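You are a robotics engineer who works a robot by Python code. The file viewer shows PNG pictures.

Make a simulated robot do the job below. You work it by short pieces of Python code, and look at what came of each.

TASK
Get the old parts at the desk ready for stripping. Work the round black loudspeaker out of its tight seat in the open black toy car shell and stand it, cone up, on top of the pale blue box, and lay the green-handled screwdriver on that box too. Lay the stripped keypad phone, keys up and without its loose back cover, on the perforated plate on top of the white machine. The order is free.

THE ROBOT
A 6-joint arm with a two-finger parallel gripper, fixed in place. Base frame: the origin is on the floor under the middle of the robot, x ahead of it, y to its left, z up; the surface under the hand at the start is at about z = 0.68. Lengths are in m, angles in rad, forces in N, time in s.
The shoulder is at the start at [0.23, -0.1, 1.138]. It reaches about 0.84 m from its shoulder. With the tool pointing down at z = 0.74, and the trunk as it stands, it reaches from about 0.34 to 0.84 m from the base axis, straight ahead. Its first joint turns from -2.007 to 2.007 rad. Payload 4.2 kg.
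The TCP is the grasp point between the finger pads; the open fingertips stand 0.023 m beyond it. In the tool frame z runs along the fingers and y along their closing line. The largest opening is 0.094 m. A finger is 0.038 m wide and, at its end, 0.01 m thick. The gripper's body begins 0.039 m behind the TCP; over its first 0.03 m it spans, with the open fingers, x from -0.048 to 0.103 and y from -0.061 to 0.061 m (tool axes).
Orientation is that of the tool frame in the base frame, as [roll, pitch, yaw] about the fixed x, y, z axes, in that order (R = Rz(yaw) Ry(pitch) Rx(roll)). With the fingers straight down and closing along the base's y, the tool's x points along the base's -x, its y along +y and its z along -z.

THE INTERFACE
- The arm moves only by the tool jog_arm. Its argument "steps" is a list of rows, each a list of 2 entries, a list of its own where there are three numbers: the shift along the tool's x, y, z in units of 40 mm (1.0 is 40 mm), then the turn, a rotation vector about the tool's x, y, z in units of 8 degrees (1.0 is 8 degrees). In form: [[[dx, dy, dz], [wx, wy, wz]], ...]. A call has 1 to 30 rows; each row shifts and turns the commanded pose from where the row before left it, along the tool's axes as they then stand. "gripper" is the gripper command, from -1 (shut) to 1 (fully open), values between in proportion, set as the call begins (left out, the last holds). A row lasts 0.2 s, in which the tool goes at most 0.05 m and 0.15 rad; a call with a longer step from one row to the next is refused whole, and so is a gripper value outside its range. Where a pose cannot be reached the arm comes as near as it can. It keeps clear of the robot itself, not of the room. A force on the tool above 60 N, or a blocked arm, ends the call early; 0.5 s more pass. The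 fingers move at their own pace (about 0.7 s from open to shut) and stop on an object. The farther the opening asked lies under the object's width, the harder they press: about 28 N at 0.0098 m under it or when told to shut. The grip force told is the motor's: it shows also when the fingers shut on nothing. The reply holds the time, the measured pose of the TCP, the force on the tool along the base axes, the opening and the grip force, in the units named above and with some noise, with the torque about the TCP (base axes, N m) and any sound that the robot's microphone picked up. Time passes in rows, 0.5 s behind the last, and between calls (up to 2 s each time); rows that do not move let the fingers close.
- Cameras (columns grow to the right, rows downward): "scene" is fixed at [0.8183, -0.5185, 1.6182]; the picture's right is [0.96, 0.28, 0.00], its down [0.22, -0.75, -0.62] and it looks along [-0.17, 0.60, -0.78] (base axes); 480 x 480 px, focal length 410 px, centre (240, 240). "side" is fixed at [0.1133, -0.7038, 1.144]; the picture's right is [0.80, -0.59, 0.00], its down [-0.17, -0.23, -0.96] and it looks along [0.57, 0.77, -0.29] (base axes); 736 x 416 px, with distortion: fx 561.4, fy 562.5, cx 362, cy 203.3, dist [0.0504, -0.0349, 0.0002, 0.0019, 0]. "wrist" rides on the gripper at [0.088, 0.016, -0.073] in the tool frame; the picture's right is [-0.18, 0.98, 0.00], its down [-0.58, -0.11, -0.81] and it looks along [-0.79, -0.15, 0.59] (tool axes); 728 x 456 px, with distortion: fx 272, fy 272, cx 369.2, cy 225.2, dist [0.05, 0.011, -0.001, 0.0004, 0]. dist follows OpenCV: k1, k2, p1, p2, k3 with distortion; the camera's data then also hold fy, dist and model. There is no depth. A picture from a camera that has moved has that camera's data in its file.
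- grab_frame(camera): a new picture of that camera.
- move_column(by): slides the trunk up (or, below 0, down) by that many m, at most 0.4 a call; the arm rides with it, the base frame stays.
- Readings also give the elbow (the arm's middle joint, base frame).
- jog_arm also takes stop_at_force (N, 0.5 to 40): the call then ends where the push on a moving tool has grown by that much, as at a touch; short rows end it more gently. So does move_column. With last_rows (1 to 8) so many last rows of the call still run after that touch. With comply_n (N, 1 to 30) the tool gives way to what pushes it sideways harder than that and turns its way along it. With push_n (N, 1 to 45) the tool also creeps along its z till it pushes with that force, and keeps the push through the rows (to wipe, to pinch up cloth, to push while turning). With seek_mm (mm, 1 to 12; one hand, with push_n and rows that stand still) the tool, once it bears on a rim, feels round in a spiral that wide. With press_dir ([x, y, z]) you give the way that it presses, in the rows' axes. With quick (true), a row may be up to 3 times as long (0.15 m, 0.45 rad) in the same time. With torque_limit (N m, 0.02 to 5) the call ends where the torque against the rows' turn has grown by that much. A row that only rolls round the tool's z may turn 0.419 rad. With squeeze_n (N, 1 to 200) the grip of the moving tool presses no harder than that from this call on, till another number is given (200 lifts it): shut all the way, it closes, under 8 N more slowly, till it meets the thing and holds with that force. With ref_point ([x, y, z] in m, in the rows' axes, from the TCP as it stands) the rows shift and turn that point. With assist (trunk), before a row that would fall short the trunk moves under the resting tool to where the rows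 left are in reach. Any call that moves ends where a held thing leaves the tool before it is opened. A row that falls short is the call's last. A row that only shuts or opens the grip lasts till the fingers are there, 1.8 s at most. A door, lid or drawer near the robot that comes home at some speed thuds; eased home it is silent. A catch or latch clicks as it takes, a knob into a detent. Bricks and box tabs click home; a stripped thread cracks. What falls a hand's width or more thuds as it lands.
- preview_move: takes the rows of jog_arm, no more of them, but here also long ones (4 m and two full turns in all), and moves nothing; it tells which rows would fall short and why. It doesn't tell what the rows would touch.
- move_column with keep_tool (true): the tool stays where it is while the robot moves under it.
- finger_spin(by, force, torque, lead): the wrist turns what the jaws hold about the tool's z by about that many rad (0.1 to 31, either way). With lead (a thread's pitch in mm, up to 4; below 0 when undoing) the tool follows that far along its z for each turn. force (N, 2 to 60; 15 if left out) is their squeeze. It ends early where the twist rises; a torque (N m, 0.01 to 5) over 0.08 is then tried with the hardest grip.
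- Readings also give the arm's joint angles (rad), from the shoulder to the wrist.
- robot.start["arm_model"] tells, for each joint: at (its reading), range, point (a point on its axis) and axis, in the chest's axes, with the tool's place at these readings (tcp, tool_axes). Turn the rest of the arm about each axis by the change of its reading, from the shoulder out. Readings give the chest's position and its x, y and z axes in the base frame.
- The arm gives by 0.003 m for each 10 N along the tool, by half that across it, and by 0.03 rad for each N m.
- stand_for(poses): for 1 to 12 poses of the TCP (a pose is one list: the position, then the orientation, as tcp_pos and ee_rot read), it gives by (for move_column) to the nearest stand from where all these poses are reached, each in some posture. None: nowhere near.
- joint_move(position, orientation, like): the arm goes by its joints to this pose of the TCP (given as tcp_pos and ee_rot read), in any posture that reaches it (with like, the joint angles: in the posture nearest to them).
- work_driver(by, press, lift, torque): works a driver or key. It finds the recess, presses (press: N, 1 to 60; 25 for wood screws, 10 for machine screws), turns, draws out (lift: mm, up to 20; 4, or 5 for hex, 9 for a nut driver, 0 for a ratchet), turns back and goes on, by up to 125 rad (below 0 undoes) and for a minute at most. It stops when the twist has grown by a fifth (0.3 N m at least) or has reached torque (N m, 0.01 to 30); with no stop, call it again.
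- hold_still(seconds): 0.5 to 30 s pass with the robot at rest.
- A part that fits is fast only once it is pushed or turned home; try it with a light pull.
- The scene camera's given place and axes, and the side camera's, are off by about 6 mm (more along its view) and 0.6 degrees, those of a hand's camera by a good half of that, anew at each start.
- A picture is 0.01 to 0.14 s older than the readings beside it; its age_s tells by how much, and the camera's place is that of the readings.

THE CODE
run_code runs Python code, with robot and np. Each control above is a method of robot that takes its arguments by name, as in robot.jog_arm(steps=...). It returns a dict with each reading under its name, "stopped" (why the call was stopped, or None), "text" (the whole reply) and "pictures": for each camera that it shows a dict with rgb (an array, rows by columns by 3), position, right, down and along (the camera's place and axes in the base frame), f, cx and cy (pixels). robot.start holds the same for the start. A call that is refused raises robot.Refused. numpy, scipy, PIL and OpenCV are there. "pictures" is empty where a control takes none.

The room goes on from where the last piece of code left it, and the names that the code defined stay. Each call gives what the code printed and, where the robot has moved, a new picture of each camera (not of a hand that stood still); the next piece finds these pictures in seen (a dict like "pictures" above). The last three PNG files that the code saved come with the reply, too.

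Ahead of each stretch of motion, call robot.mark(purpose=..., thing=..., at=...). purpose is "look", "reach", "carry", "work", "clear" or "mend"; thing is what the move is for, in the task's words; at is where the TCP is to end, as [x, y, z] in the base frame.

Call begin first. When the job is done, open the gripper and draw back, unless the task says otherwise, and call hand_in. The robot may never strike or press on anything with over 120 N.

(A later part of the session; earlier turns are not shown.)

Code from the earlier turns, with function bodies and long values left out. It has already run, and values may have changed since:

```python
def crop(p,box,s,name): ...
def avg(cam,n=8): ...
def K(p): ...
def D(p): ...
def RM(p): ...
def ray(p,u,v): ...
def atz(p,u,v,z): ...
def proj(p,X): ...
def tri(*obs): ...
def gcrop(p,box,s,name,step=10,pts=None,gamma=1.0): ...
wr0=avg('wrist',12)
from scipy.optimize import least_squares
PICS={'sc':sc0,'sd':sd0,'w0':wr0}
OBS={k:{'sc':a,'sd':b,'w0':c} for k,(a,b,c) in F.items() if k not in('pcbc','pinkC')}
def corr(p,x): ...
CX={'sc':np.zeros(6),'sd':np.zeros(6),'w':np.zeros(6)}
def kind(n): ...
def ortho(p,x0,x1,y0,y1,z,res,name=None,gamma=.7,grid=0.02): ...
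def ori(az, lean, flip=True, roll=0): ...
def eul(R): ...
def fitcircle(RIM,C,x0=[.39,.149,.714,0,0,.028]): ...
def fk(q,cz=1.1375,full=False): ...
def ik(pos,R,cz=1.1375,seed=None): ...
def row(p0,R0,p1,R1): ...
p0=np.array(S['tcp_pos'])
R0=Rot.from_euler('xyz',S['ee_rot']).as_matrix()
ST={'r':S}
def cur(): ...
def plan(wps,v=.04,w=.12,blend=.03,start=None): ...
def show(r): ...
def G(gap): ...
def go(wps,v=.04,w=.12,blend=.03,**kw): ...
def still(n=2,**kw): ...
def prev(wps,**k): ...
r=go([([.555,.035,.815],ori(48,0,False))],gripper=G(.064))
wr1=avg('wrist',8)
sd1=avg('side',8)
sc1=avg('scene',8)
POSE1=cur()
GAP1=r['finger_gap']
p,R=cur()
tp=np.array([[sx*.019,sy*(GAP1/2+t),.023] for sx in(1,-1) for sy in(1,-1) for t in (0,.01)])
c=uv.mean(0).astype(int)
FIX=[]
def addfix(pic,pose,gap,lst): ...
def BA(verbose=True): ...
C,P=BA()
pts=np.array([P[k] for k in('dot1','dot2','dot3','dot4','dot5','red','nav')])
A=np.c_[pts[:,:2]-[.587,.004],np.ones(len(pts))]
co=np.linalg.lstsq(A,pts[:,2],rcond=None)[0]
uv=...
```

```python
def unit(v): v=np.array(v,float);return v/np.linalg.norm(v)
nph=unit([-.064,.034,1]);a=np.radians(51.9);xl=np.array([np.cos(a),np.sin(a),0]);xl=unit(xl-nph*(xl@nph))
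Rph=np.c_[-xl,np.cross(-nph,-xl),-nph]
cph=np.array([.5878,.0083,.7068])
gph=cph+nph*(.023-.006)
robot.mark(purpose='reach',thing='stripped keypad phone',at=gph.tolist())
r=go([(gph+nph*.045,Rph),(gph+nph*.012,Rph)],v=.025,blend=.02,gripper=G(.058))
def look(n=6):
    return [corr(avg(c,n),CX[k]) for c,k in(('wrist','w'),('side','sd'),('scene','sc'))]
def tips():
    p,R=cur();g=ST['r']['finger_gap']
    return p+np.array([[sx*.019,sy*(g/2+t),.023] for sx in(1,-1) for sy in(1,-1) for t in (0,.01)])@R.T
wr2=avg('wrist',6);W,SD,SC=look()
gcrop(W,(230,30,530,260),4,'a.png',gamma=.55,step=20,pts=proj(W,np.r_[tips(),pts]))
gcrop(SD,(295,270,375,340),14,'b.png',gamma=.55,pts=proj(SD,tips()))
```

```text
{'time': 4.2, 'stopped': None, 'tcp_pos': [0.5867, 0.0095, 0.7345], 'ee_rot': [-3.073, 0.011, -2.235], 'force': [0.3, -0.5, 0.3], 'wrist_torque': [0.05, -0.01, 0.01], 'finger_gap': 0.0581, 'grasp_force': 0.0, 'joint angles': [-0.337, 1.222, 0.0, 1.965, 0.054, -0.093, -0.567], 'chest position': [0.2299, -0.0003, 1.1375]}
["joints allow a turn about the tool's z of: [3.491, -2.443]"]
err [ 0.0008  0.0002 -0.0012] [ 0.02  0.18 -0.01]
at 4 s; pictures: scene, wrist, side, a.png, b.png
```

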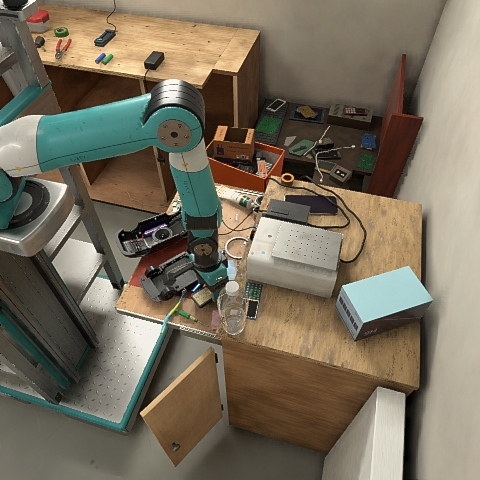

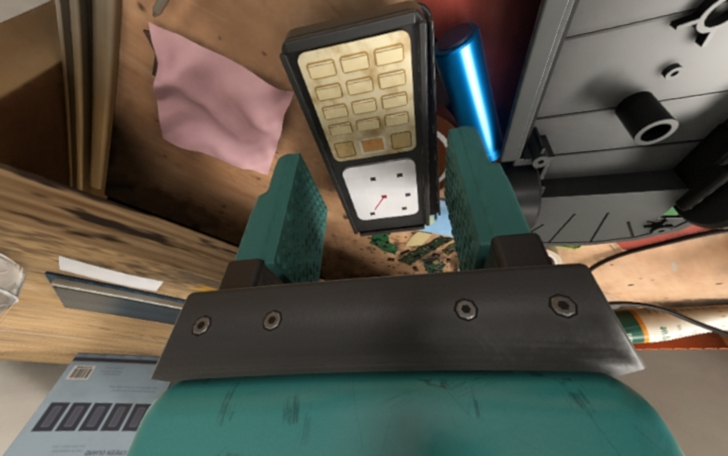

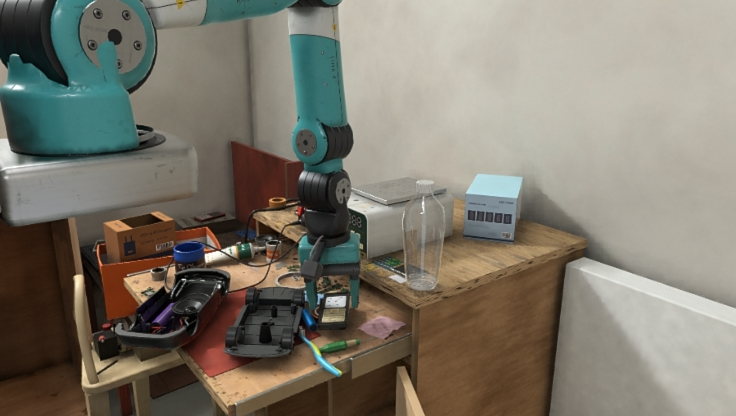

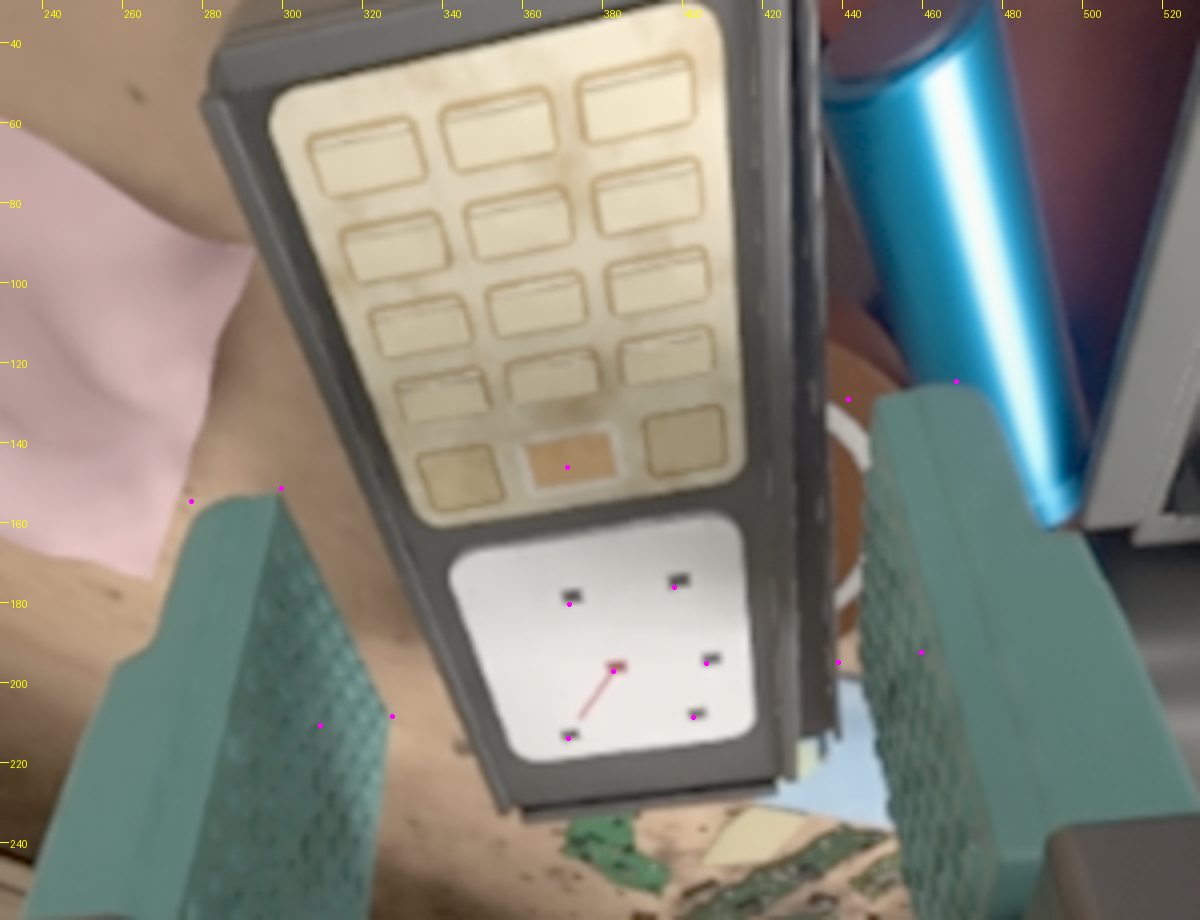

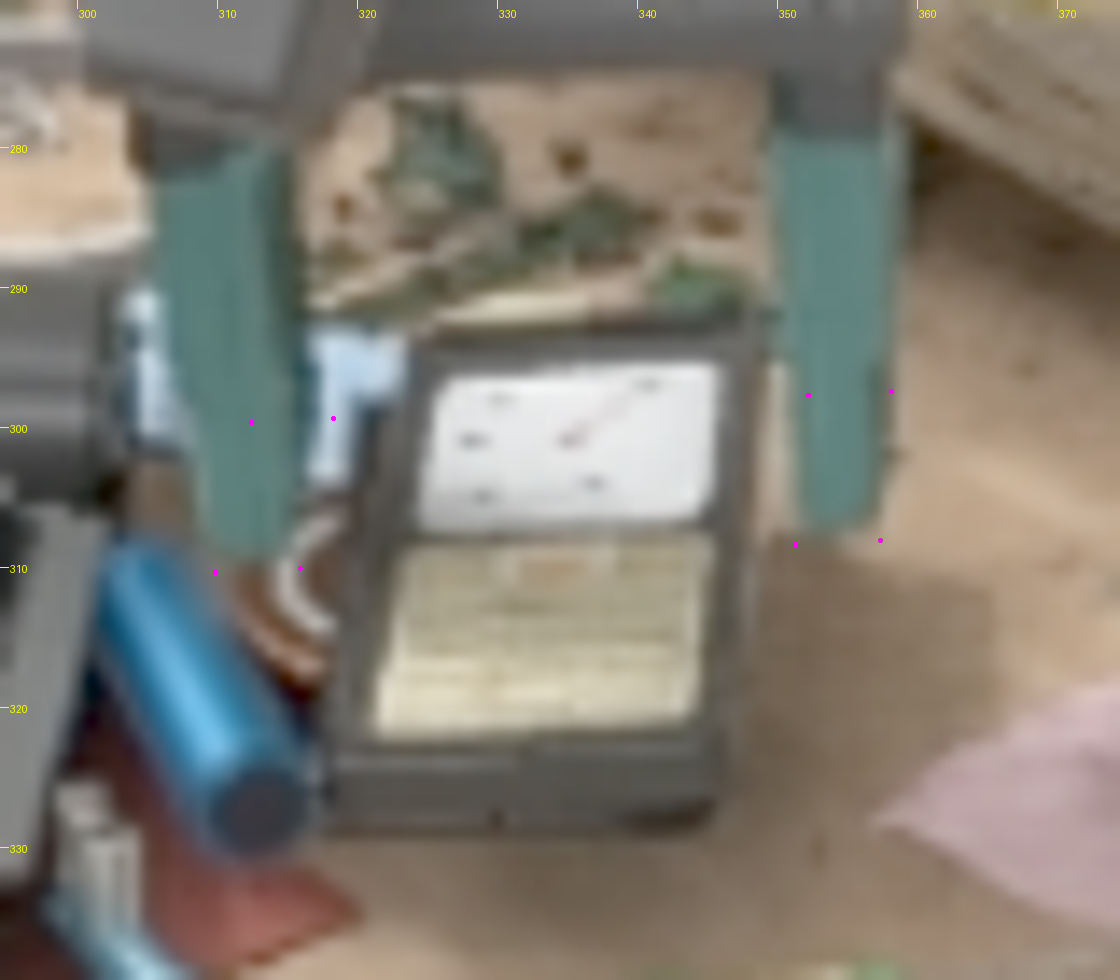

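```python
p,R=cur()
r=go([(p-nph*.0115,R)],v=.006)
r=still(5,gripper=-1,squeeze_n=14)
W,SD,SC=look()
gcrop(W,(230,0,530,260),4,'a.png',gamma=.55,step=20)
gcrop(SD,(295,270,375,340),14,'b.png',gamma=.55)
```

```text
{'time': 5.3, 'stopped': None, 'tcp_pos': [0.5868, 0.0094, 0.7236], 'ee_rot': [-3.073, 0.011, -2.235], 'force': [0.1, -0.4, 0.1], 'wrist_torque': [0.01, -0.03, -0.01], 'finger_gap': 0.0581, 'grasp_force': 0.1, 'joint angles': [-0.335, 1.251, 0.0, 1.943, 0.054, -0.099, -0.569], 'chest position': [0.2299, -0.0003, 1.1375]}
["joints allow a turn about the tool's z of: [3.491, -2.443]"]
err [-0.0006  0.0003  0.0006] [0. 0. 0.]
{'time': 7.1, 'stopped': None, 'tcp_pos': [0.5869, 0.0093, 0.7236], 'ee_rot': [-3.073, 0.011, -2.235], 'force': [0.4, 0.2, 0.5], 'wrist_torque': [0.0, -0.01, -0.02], 'finger_gap': 0.0452, 'grasp_force': 13.1, 'joint angles': [-0.335, 1.253, 0.0, 1.941, 0.054, -0.099, -0.569], 'chest position': [0.2299, -0.0003, 1.1375]}
['mean force: [-0.03, 0.05, 0.28]', "joints allow a turn about the tool's z of: [3.491, -2.443]"]
at 7 s; pictures: scene, wrist, side, a.png, b.png
```

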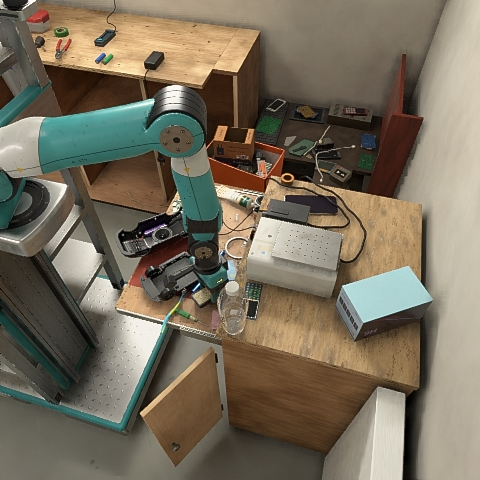

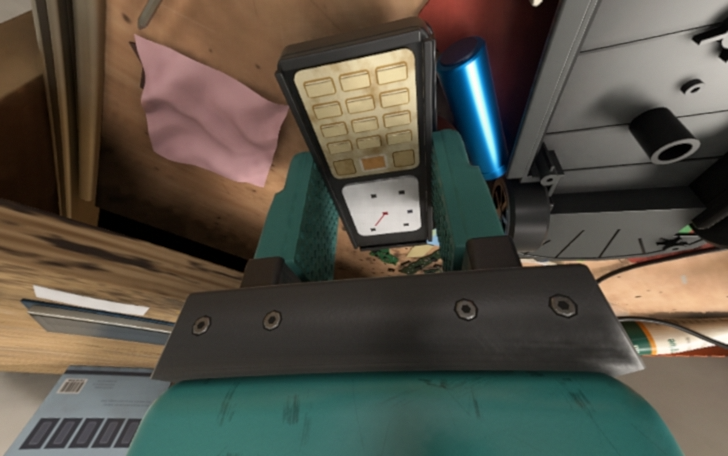

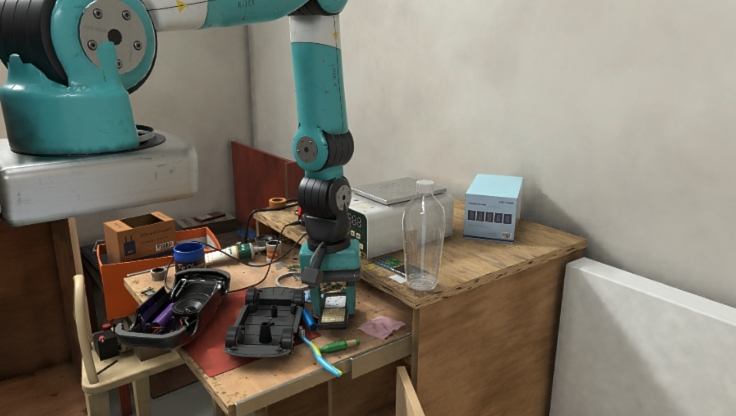

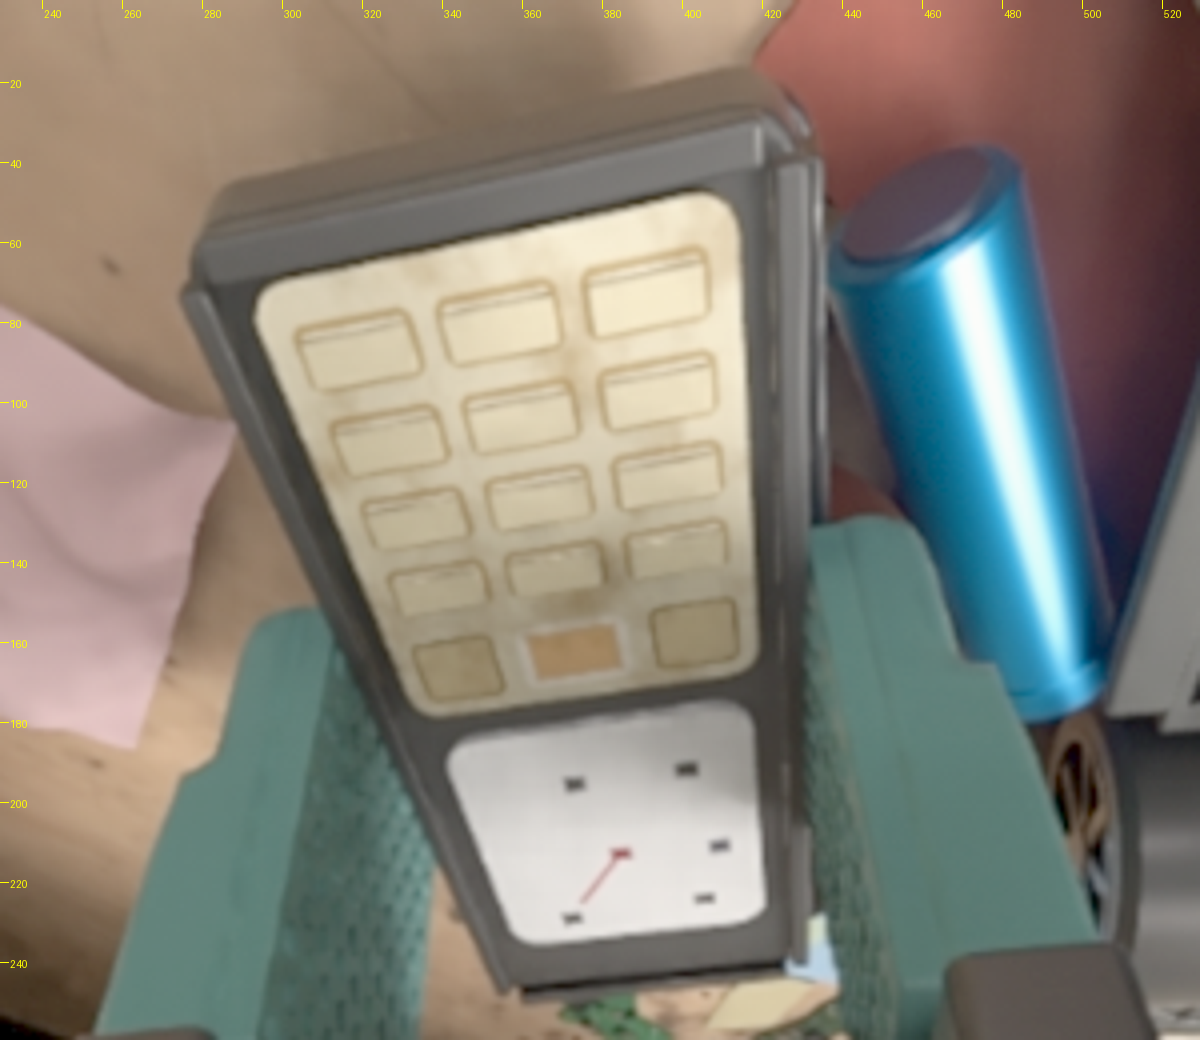

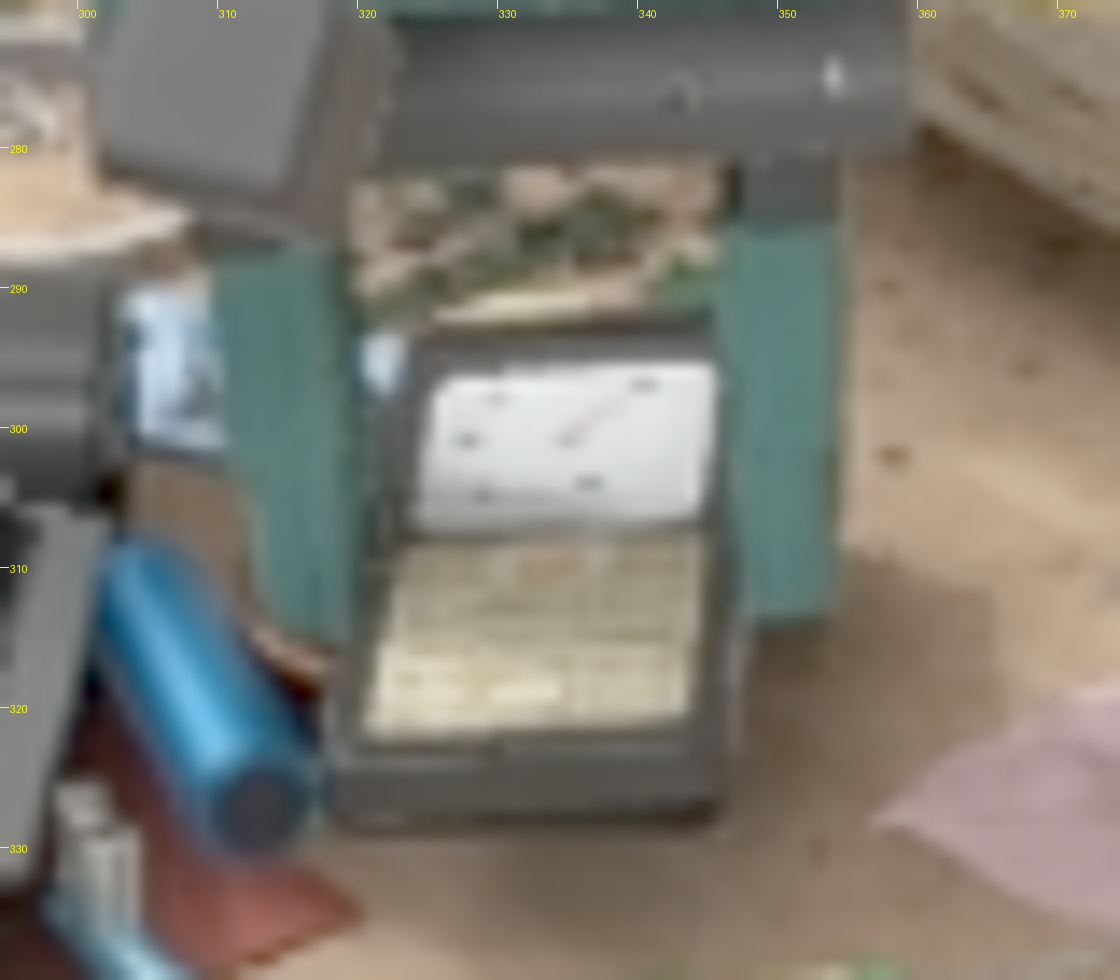

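```python
robot.mark(purpose='carry',thing='stripped keypad phone',at=[.803,.104,.885])
p,R=cur()
r=go([(p+nph*.03,R)],v=.012)
W,SD,SC=look()
gcrop(W,(230,0,530,260),4,'a.png',gamma=.55,step=20)
gcrop(SD,(295,260,375,340),14,'b.png',gamma=.55)
```

```text
{'time': 8.4, 'stopped': None, 'tcp_pos': [0.584, 0.0091, 0.7543], 'ee_rot': [-3.073, 0.011, -2.235], 'force': [0.7, 0.2, -0.5], 'wrist_torque': [0.0, -0.03, -0.04], 'finger_gap': 0.0458, 'grasp_force': 0.0, 'joint angles': [-0.339, 1.164, 0.0, 2.009, 0.054, -0.079, -0.567], 'chest position': [0.2298, -0.0003, 1.1375]}
["joints allow a turn about the tool's z of: [3.491, -2.443]"]
err [-0.001  -0.0012  0.0008] [0. 0. 0.]
at 10 s; pictures: scene, wrist, side, a.png, b.png
```

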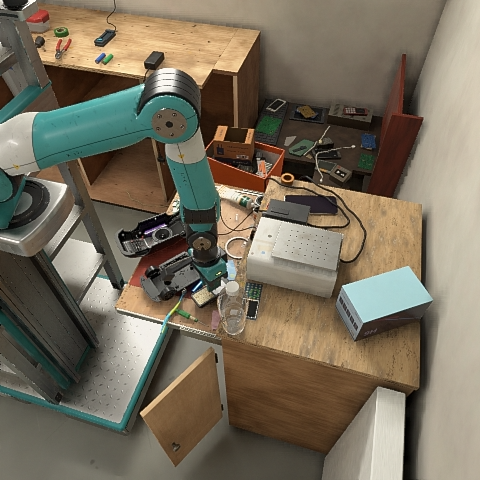

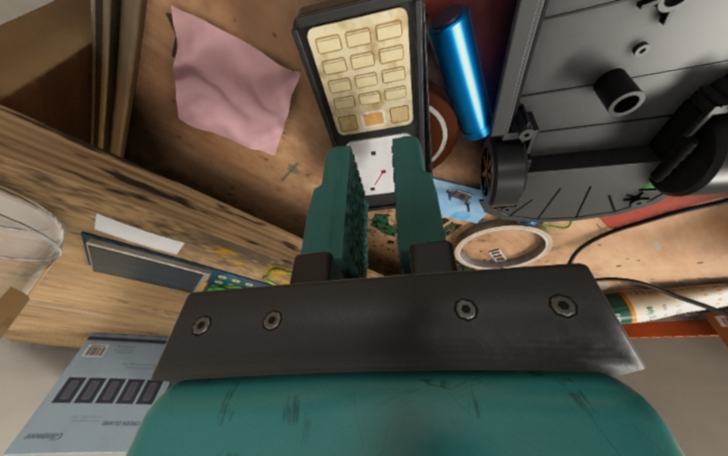

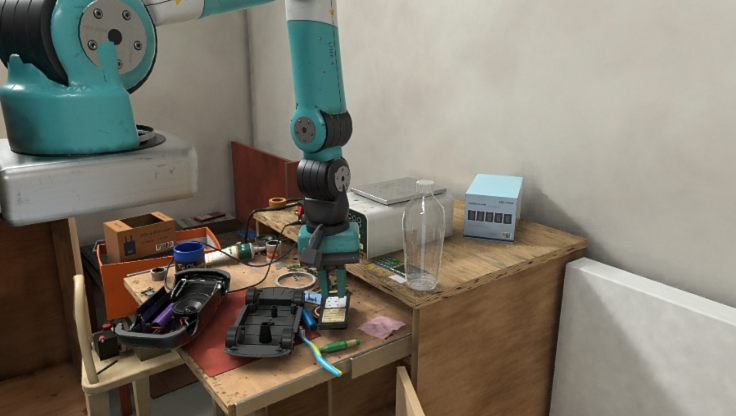

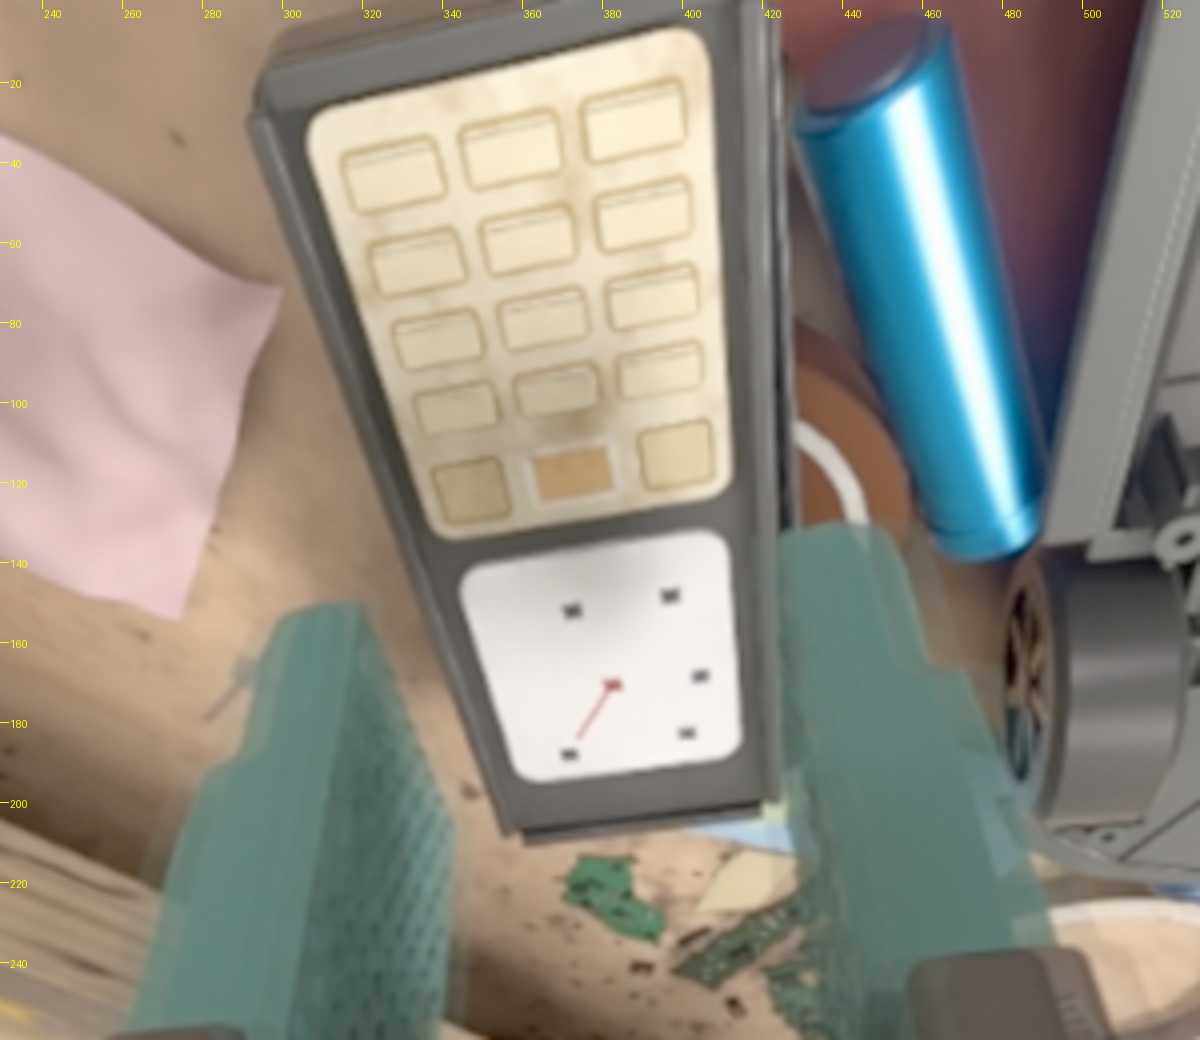

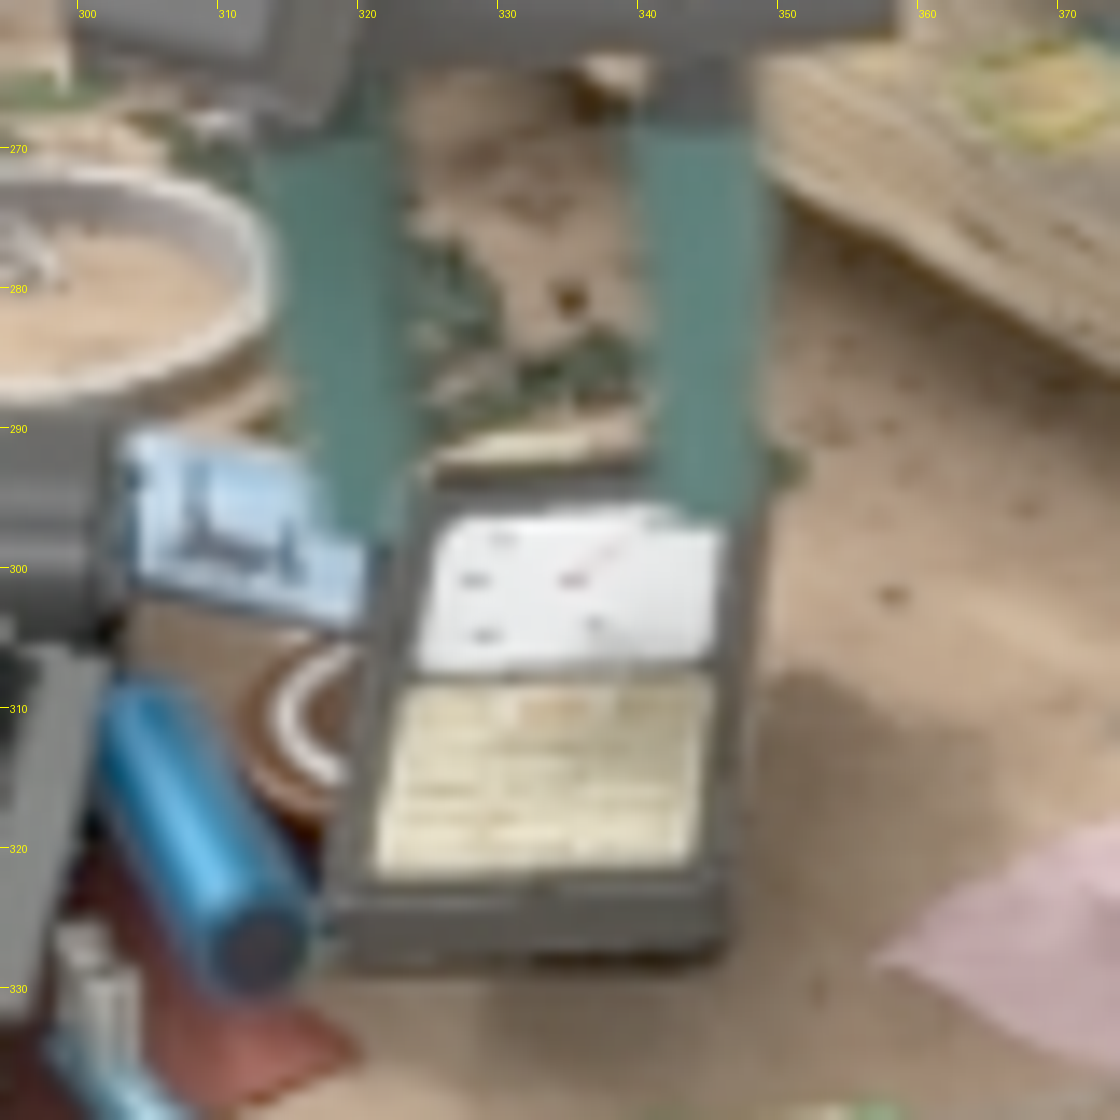

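```python
print(r['text'])
g=robot.grab_frame(camera='wrist');print(g['text']);print([k for k in g])
wr3=avg('wrist',6);W,SD,SC=look()
gcrop(W,(230,0,530,260),4,'a.png',gamma=.55,step=20,pts=proj(W,pts))
gcrop(wr2,(270,0,450,110),7,'b.png',gamma=.4,step=10)
print(robot.grab_frame(camera='wrist')['text'])
```

```text
time: 8.4
tcp_pos: [0.584, 0.0091, 0.7543]
ee_rot: [-3.073, 0.011, -2.235]
force: [0.7, 0.2, -0.5]
wrist_torque: [0.0, -0.03, -0.04]
finger_gap: 0.0458
grasp_force: 0.0
joint angles: [-0.339, 1.164, 0.0, 2.009, 0.054, -0.079, -0.567]
elbow: [0.5471, 0.0116, 1.2427]
joints allow a turn about the tool's z of: [3.491, -2.443]
trunk travel left (down, up): [-0.733, 0.257]
chest position: [0.2298, -0.0003, 1.1375]
chest axes: [[1.0, 0.0, 0.0], [0.0, 1.0, 0.0], [0.0, 0.0, 1.0]]
taken
['stopped', 'text', 'taken', 'pictures']
taken
at 10 s; pictures: a.png, b.png
```

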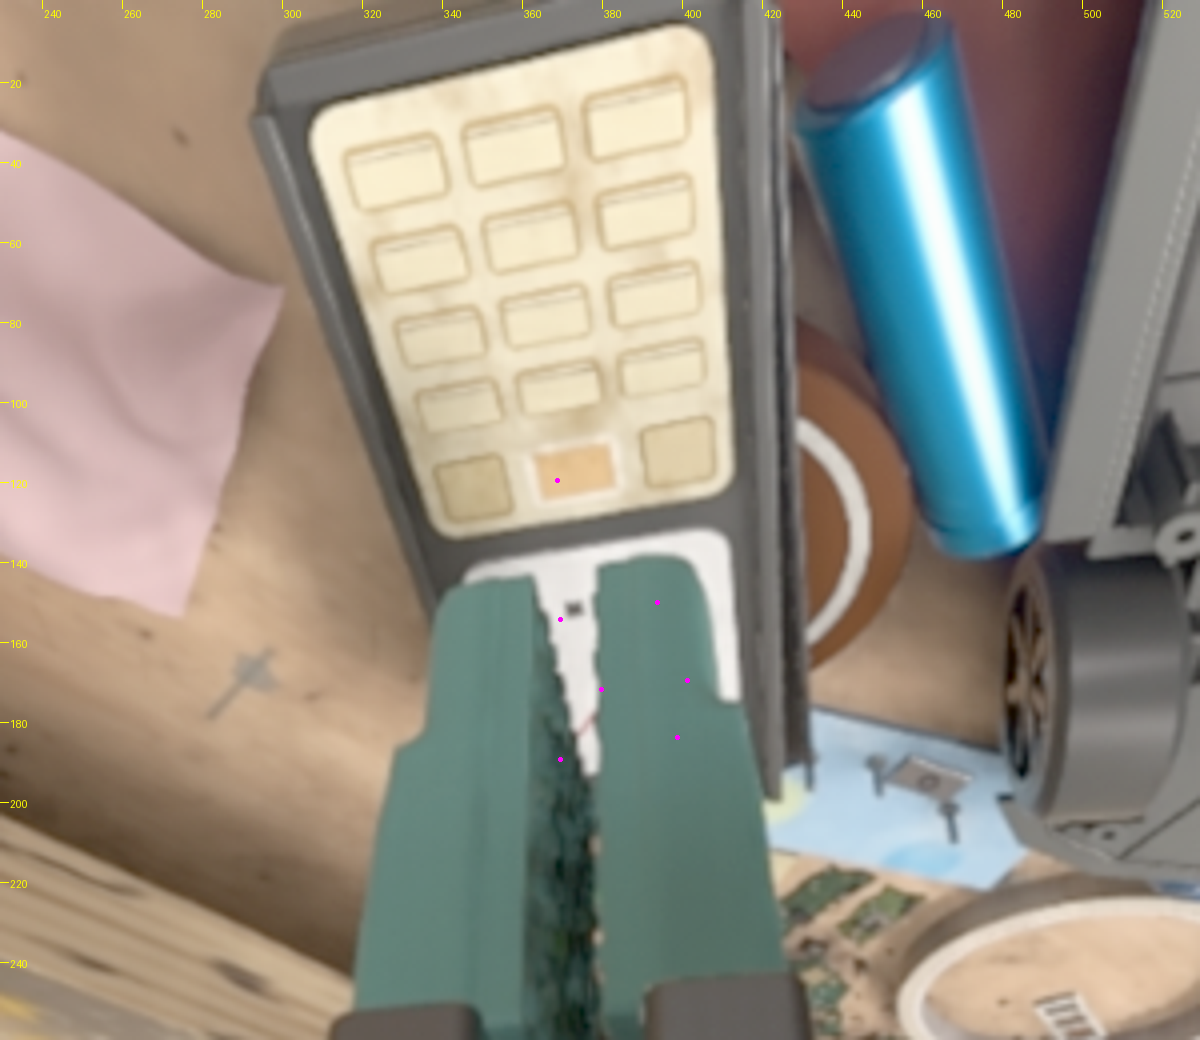

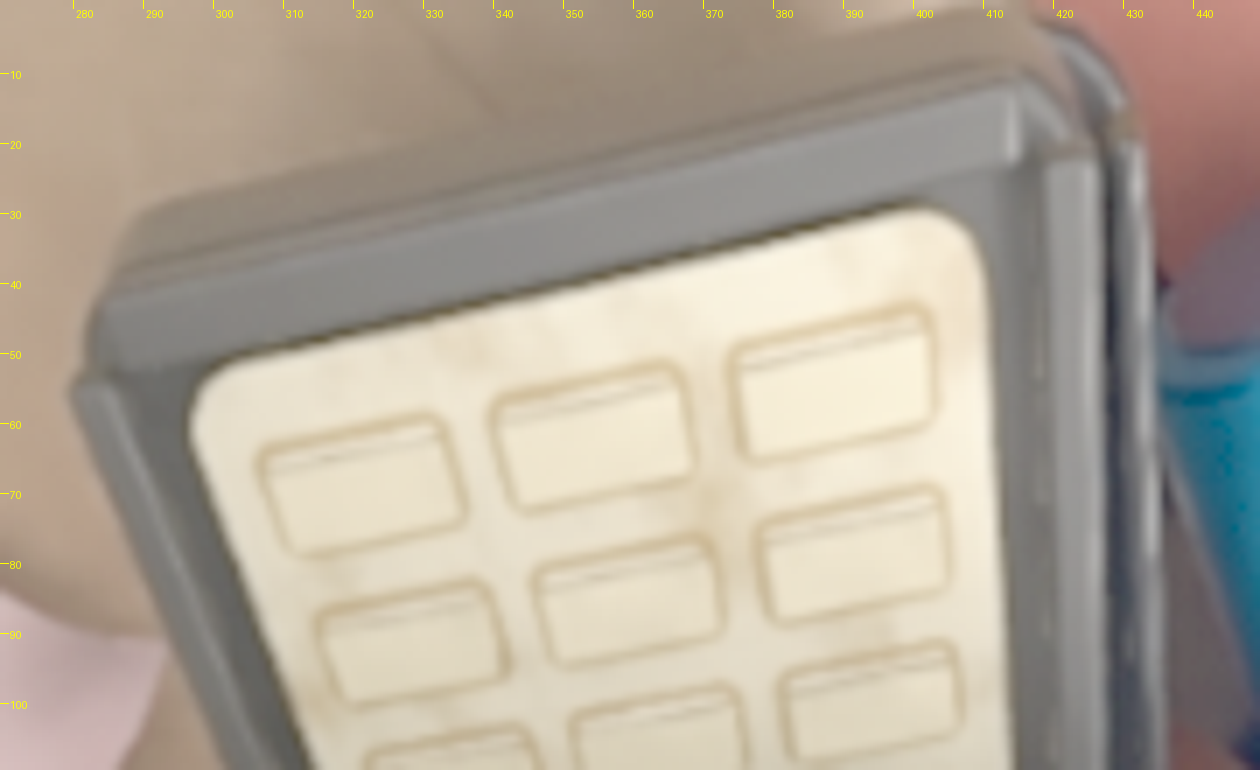

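```python
print({k:v['age_s'] for k,v in r['pictures'].items()})
gcrop(r['pictures']['wrist'],(230,0,530,260),4,'a.png',gamma=.55,step=20)
gcrop(r['pictures']['side'],(295,260,375,340),14,'b.png',gamma=.55)
print(proj(W,P['stain']),proj(W,P['pinkD']))
```

```text
{}
Traceback (most recent call last):
  File "code17", line 3, in <module>
    gcrop(r['pictures']['wrist'],(230,0,530,260),4,'a.png',gamma=.55,step=20)
          ~~~~~~~~~~~~~^^^^^^^^^
KeyError: 'wrist'
at 10 s; pictures: none, as the robot has not moved
```

```python
PICS['w2']=wr2
for k,uv in {'dot1':(399.3,174.5),'dot2':(407.3,194.2),'dot3':(403.7,208),'dot4':(372.5,178.5),'red':(383.6,196.2),'dot5':(372,213.2),'nav':(372.6,144.5),'pinkD':(267,174)}.items(): OBS[k]['w2']=uv
OBS['covFL']={'w1':(374.5,142),'w0':(358,57.5),'sd':(320.2,297.8),'w2':(439.3,214.5)}
OBS['phFL']={'w1':(366.3,149.5),'sd':(323.3,294),'w2':(428.5,224)}
OBS['phFR']={'w1':(311.5,164),'sd':(349.5,292),'w2':(354.3,232.7)}
OBS['phNR']={'w1':(229.3,12.5),'sd':(346.8,321.5),'w2':(279.5,55.5)}
C,P=BA()
gcrop(wr2,(395,150,465,240),12,'a.png',gamma=.4,step=10)
gcrop(wr3,(395,140,465,220),12,'b.png',gamma=.4,step=10)
```

```text
sc [-0.0025  0.001  -0.002  -0.0072  0.0007  0.0005]
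sd [ 0.0009  0.0029  0.0044 -0.0005 -0.0029  0.0016]
w [-0.0034 -0.0005  0.0044 -0.0019  0.0008  0.0015]
dot1 [0.5841 0.0199 0.7062] {'sc': 0.0, 'sd': 0.0, 'w0': 0.1, 'w1': 0.2, 'w2': 0.2}
dot2 [0.5908 0.033  0.7063] {'sc': 0.4, 'sd': 0.0, 'w0': 0.1, 'w1': 0.2, 'w2': 0.1}
dot3 [0.5996 0.0399 0.7066] {'sc': 0.2, 'sd': 0.1, 'w0': 0.2, 'w1': 0.1, 'w2': 0.1}
dot4 [0.5943 0.0119 0.7075] {'sc': 0.3, 'sd': 0.4, 'w0': 0.1, 'w1': 0.2, 'w2': 0.3}
red [0.6001 0.0249 0.7071] {'sc': 0.3, 'sd': 0.2, 'w0': 0.2, 'w1': 0.3, 'w2': 0.1}
keyBL [ 0.542  -0.0205  0.7058] {'sc': 0.2, 'sd': 0.1, 'w0': 0.1}
keyBR [ 0.571  -0.0437  0.7074] {'sc': 0.1, 'sd': 0.0, 'w0': 0.1}
keyTL [0.5695 0.0151 0.7063] {'sc': 0.2, 'sd': 0.5, 'w0': 0.4}
keyTR [ 0.5986 -0.0075  0.7084] {'sc': 0.2, 'sd': 0.1, 'w0': 0.1}
sdcap [ 0.573  -0.0757  0.687 ] {'sc': 0.6, 'sd': 0.3, 'w0': 0.2}
sdband [ 0.5546 -0.0714  0.6876] {'sc': 0.8, 'sd': 0.1, 'w0': 0.3}
speck [ 0.531  -0.0864  0.68  ] {'sc': 0.4, 'sd': 0.2, 'w0': 0.2}
boxA [0.8956 0.0149 0.851 ] {'sc': 0.1, 'sd': 0.1, 'w0': 0.0}
boxB [ 0.9496 -0.0637  0.8512] {'sc': 0.3, 'sd': 0.3, 'w0': 0.3}
boxC [1.0889 0.0334 0.8514] {'sc': 0.0, 'sd': 0.0}
boxD [1.0354 0.1112 0.8516] {'sc': 0.3, 'sd': 0.4, 'w0': 0.3}
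boxB0 [ 0.9519 -0.0619  0.7596] {'sc': 0.0, 'sd': 0.0}
mdot [0.7081 0.1142 0.8465] {'sc': 0.1, 'sd': 0.1, 'w0': 0.1}
mblue [0.705  0.0604 0.8464] {'sc': 0.0, 'sd': 0.1, 'w0': 0.1}
mbrown [0.6809 0.0511 0.8463] {'sc': 0.1, 'sd': 0.1, 'w0': 0.0}
plA [0.7276 0.0476 0.8579] {'sc': 0.3, 'sd': 0.4, 'w0': 0.3}
plB [0.8762 0.0473 0.8577] {'sc': 0.1, 'sd': 0.4, 'w0': 0.3}
plC [0.877  0.1594 0.8573] {'sc': 0.3, 'sd': 0.4, 'w0': 0.3}
plD [0.7285 0.16   0.8569] {'sc': 0.5, 'sd': 0.4, 'w0': 0.3}
cap [ 0.6792 -0.1018  0.9302] {'sc': 0.1, 'sd': 0.0}
tape [0.6977 0.4076 0.7799] {'sc': 0.5, 'sd': 0.3, 'w0': 0.2}
dot5 [0.6149 0.03   0.7076] {'sd': 0.1, 'w0': 0.1, 'w1': 0.3, 'w2': 0.2}
nav [ 0.5797 -0.0013  0.7066] {'sd': 0.1, 'w0': 0.2, 'w1': 0.0, 'sc': 0.5, 'w2': 0.2}
ycirc [0.6187 0.0817 0.6831] {'sc': 0.0, 'w0': 0.0, 'w1': 0.1}
pinkD [ 0.6615 -0.0207  0.68  ] {'sd': 0.3, 'w0': 0.1, 'w1': 0.5, 'w2': 0.4}
stain [ 0.6638 -0.005   0.6803] {'sd': 0.4, 'w0': 0.1, 'w1': 0.4}
covFL [0.5958 0.0671 0.6977] {'w1': 1.1, 'w0': 0.5, 'sd': 0.4, 'w2': 0.9}
phFL [0.5998 0.0615 0.7061] {'w1': 0.2, 'sd': 0.3, 'w2': 0.2}
phFR [0.6354 0.033  0.7104] {'w1': 1.0, 'sd': 0.2, 'w2': 0.8}
phNR [ 0.5746 -0.0464  0.7073] {'w1': 0.5, 'sd': 0.3, 'w2': 0.4}
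[('sd', [-0.0, -0.0]), ('sd', [0.3, 0.2]), ('sd', [0.2, 0.6]), ('sc', [-0.6, -0.0]), ('sc', [0.1, -0.2]), ('sd', [0.4, 0.1]), ('sd', [0.6, -0.2]), ('w0', [4.8, -0.6]), ('w0', [2.8, 0.8]), ('w0', [1.3, -1.0]), ('w0', [1.0, 2.7]), ('w1', [-2.2, -1.2]), ('w1', [-1.1, 3.1]), ('w1', [-1.3, -1.1]), ('w1', [-1.0, 5.4])]
at 10 s; pictures: a.png, b.png
```

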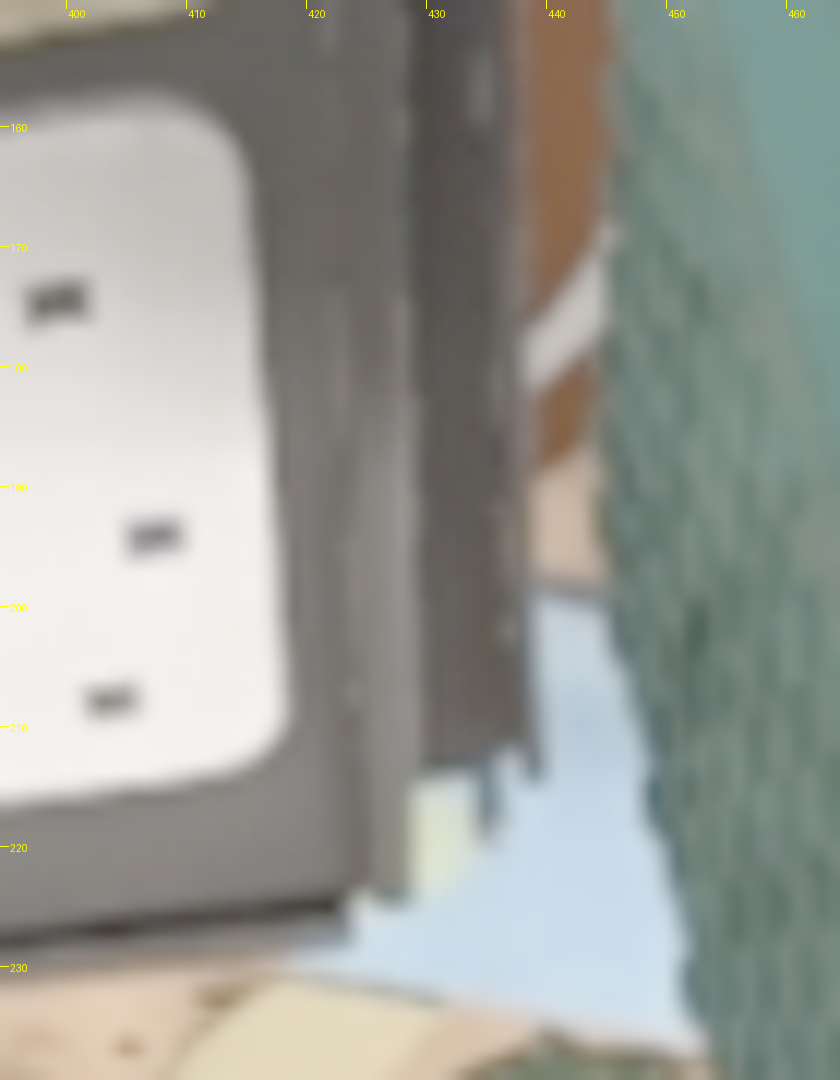

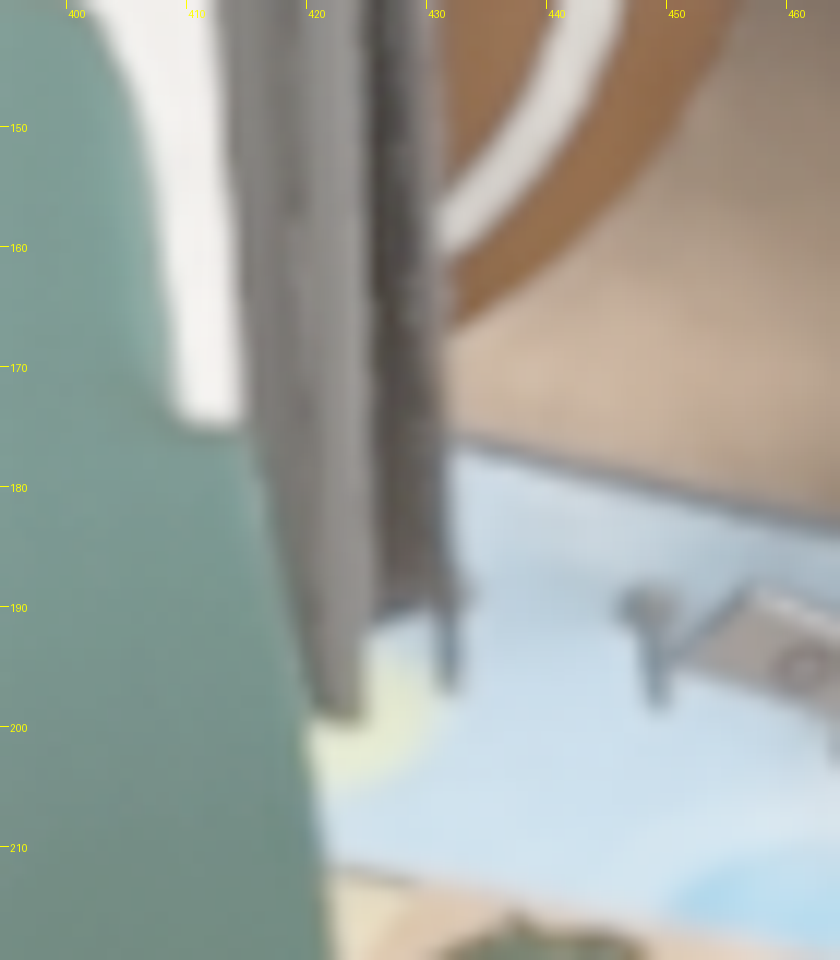

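```python
g2=np.array([.5868,.0086,.7232])
robot.mark(purpose='mend',thing='stripped keypad phone',at=g2.tolist())
rows,_=plan([(g2,Rph)],v=.01)
r=robot.jog_arm(steps=[[[0,0,0],[0,0,0]]]*3+rows,gripper=G(.058),squeeze_n=200,stop_at_force=4);ST['r']=r;show(r)
if not r['stopped'] and r['finger_gap']>.055:
    r=still(4,gripper=G(.038))
W,SD,SC=look()
gcrop(W,(230,0,530,260),4,'a.png',gamma=.55,step=20)
gcrop(SD,(295,270,375,340),14,'b.png',gamma=.55)
```

```text
{'time': 12.9, 'stopped': None, 'tcp_pos': [0.5879, 0.0102, 0.7249], 'ee_rot': [-3.066, 0.016, -2.234], 'force': [-0.1, 0.1, 0.8], 'wrist_torque': [0.01, -0.05, -0.02], 'finger_gap': 0.0579, 'grasp_force': 0.0, 'joint angles': [-0.333, 1.253, 0.0, 1.939, 0.054, -0.106, -0.569], 'chest position': [0.2299, -0.0003, 1.1375]}
["joints allow a turn about the tool's z of: [3.491, -2.443]"]
{'time': 14.1, 'stopped': None, 'tcp_pos': [0.5879, 0.0102, 0.7251], 'ee_rot': [-3.068, 0.016, -2.234], 'force': [-0.3, 0.1, -0.1], 'wrist_torque': [-0.02, 0.01, -0.01], 'finger_gap': 0.045, 'grasp_force': 17.1, 'joint angles': [-0.333, 1.253, 0.0, 1.939, 0.054, -0.103, -0.571], 'chest position': [0.2299, -0.0003, 1.1375]}
['mean force: [-0.35, 0.25, 0.76]', "joints allow a turn about the tool's z of: [3.491, -2.443]"]
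at 14 s; pictures: scene, wrist, side, a.png, b.png
```

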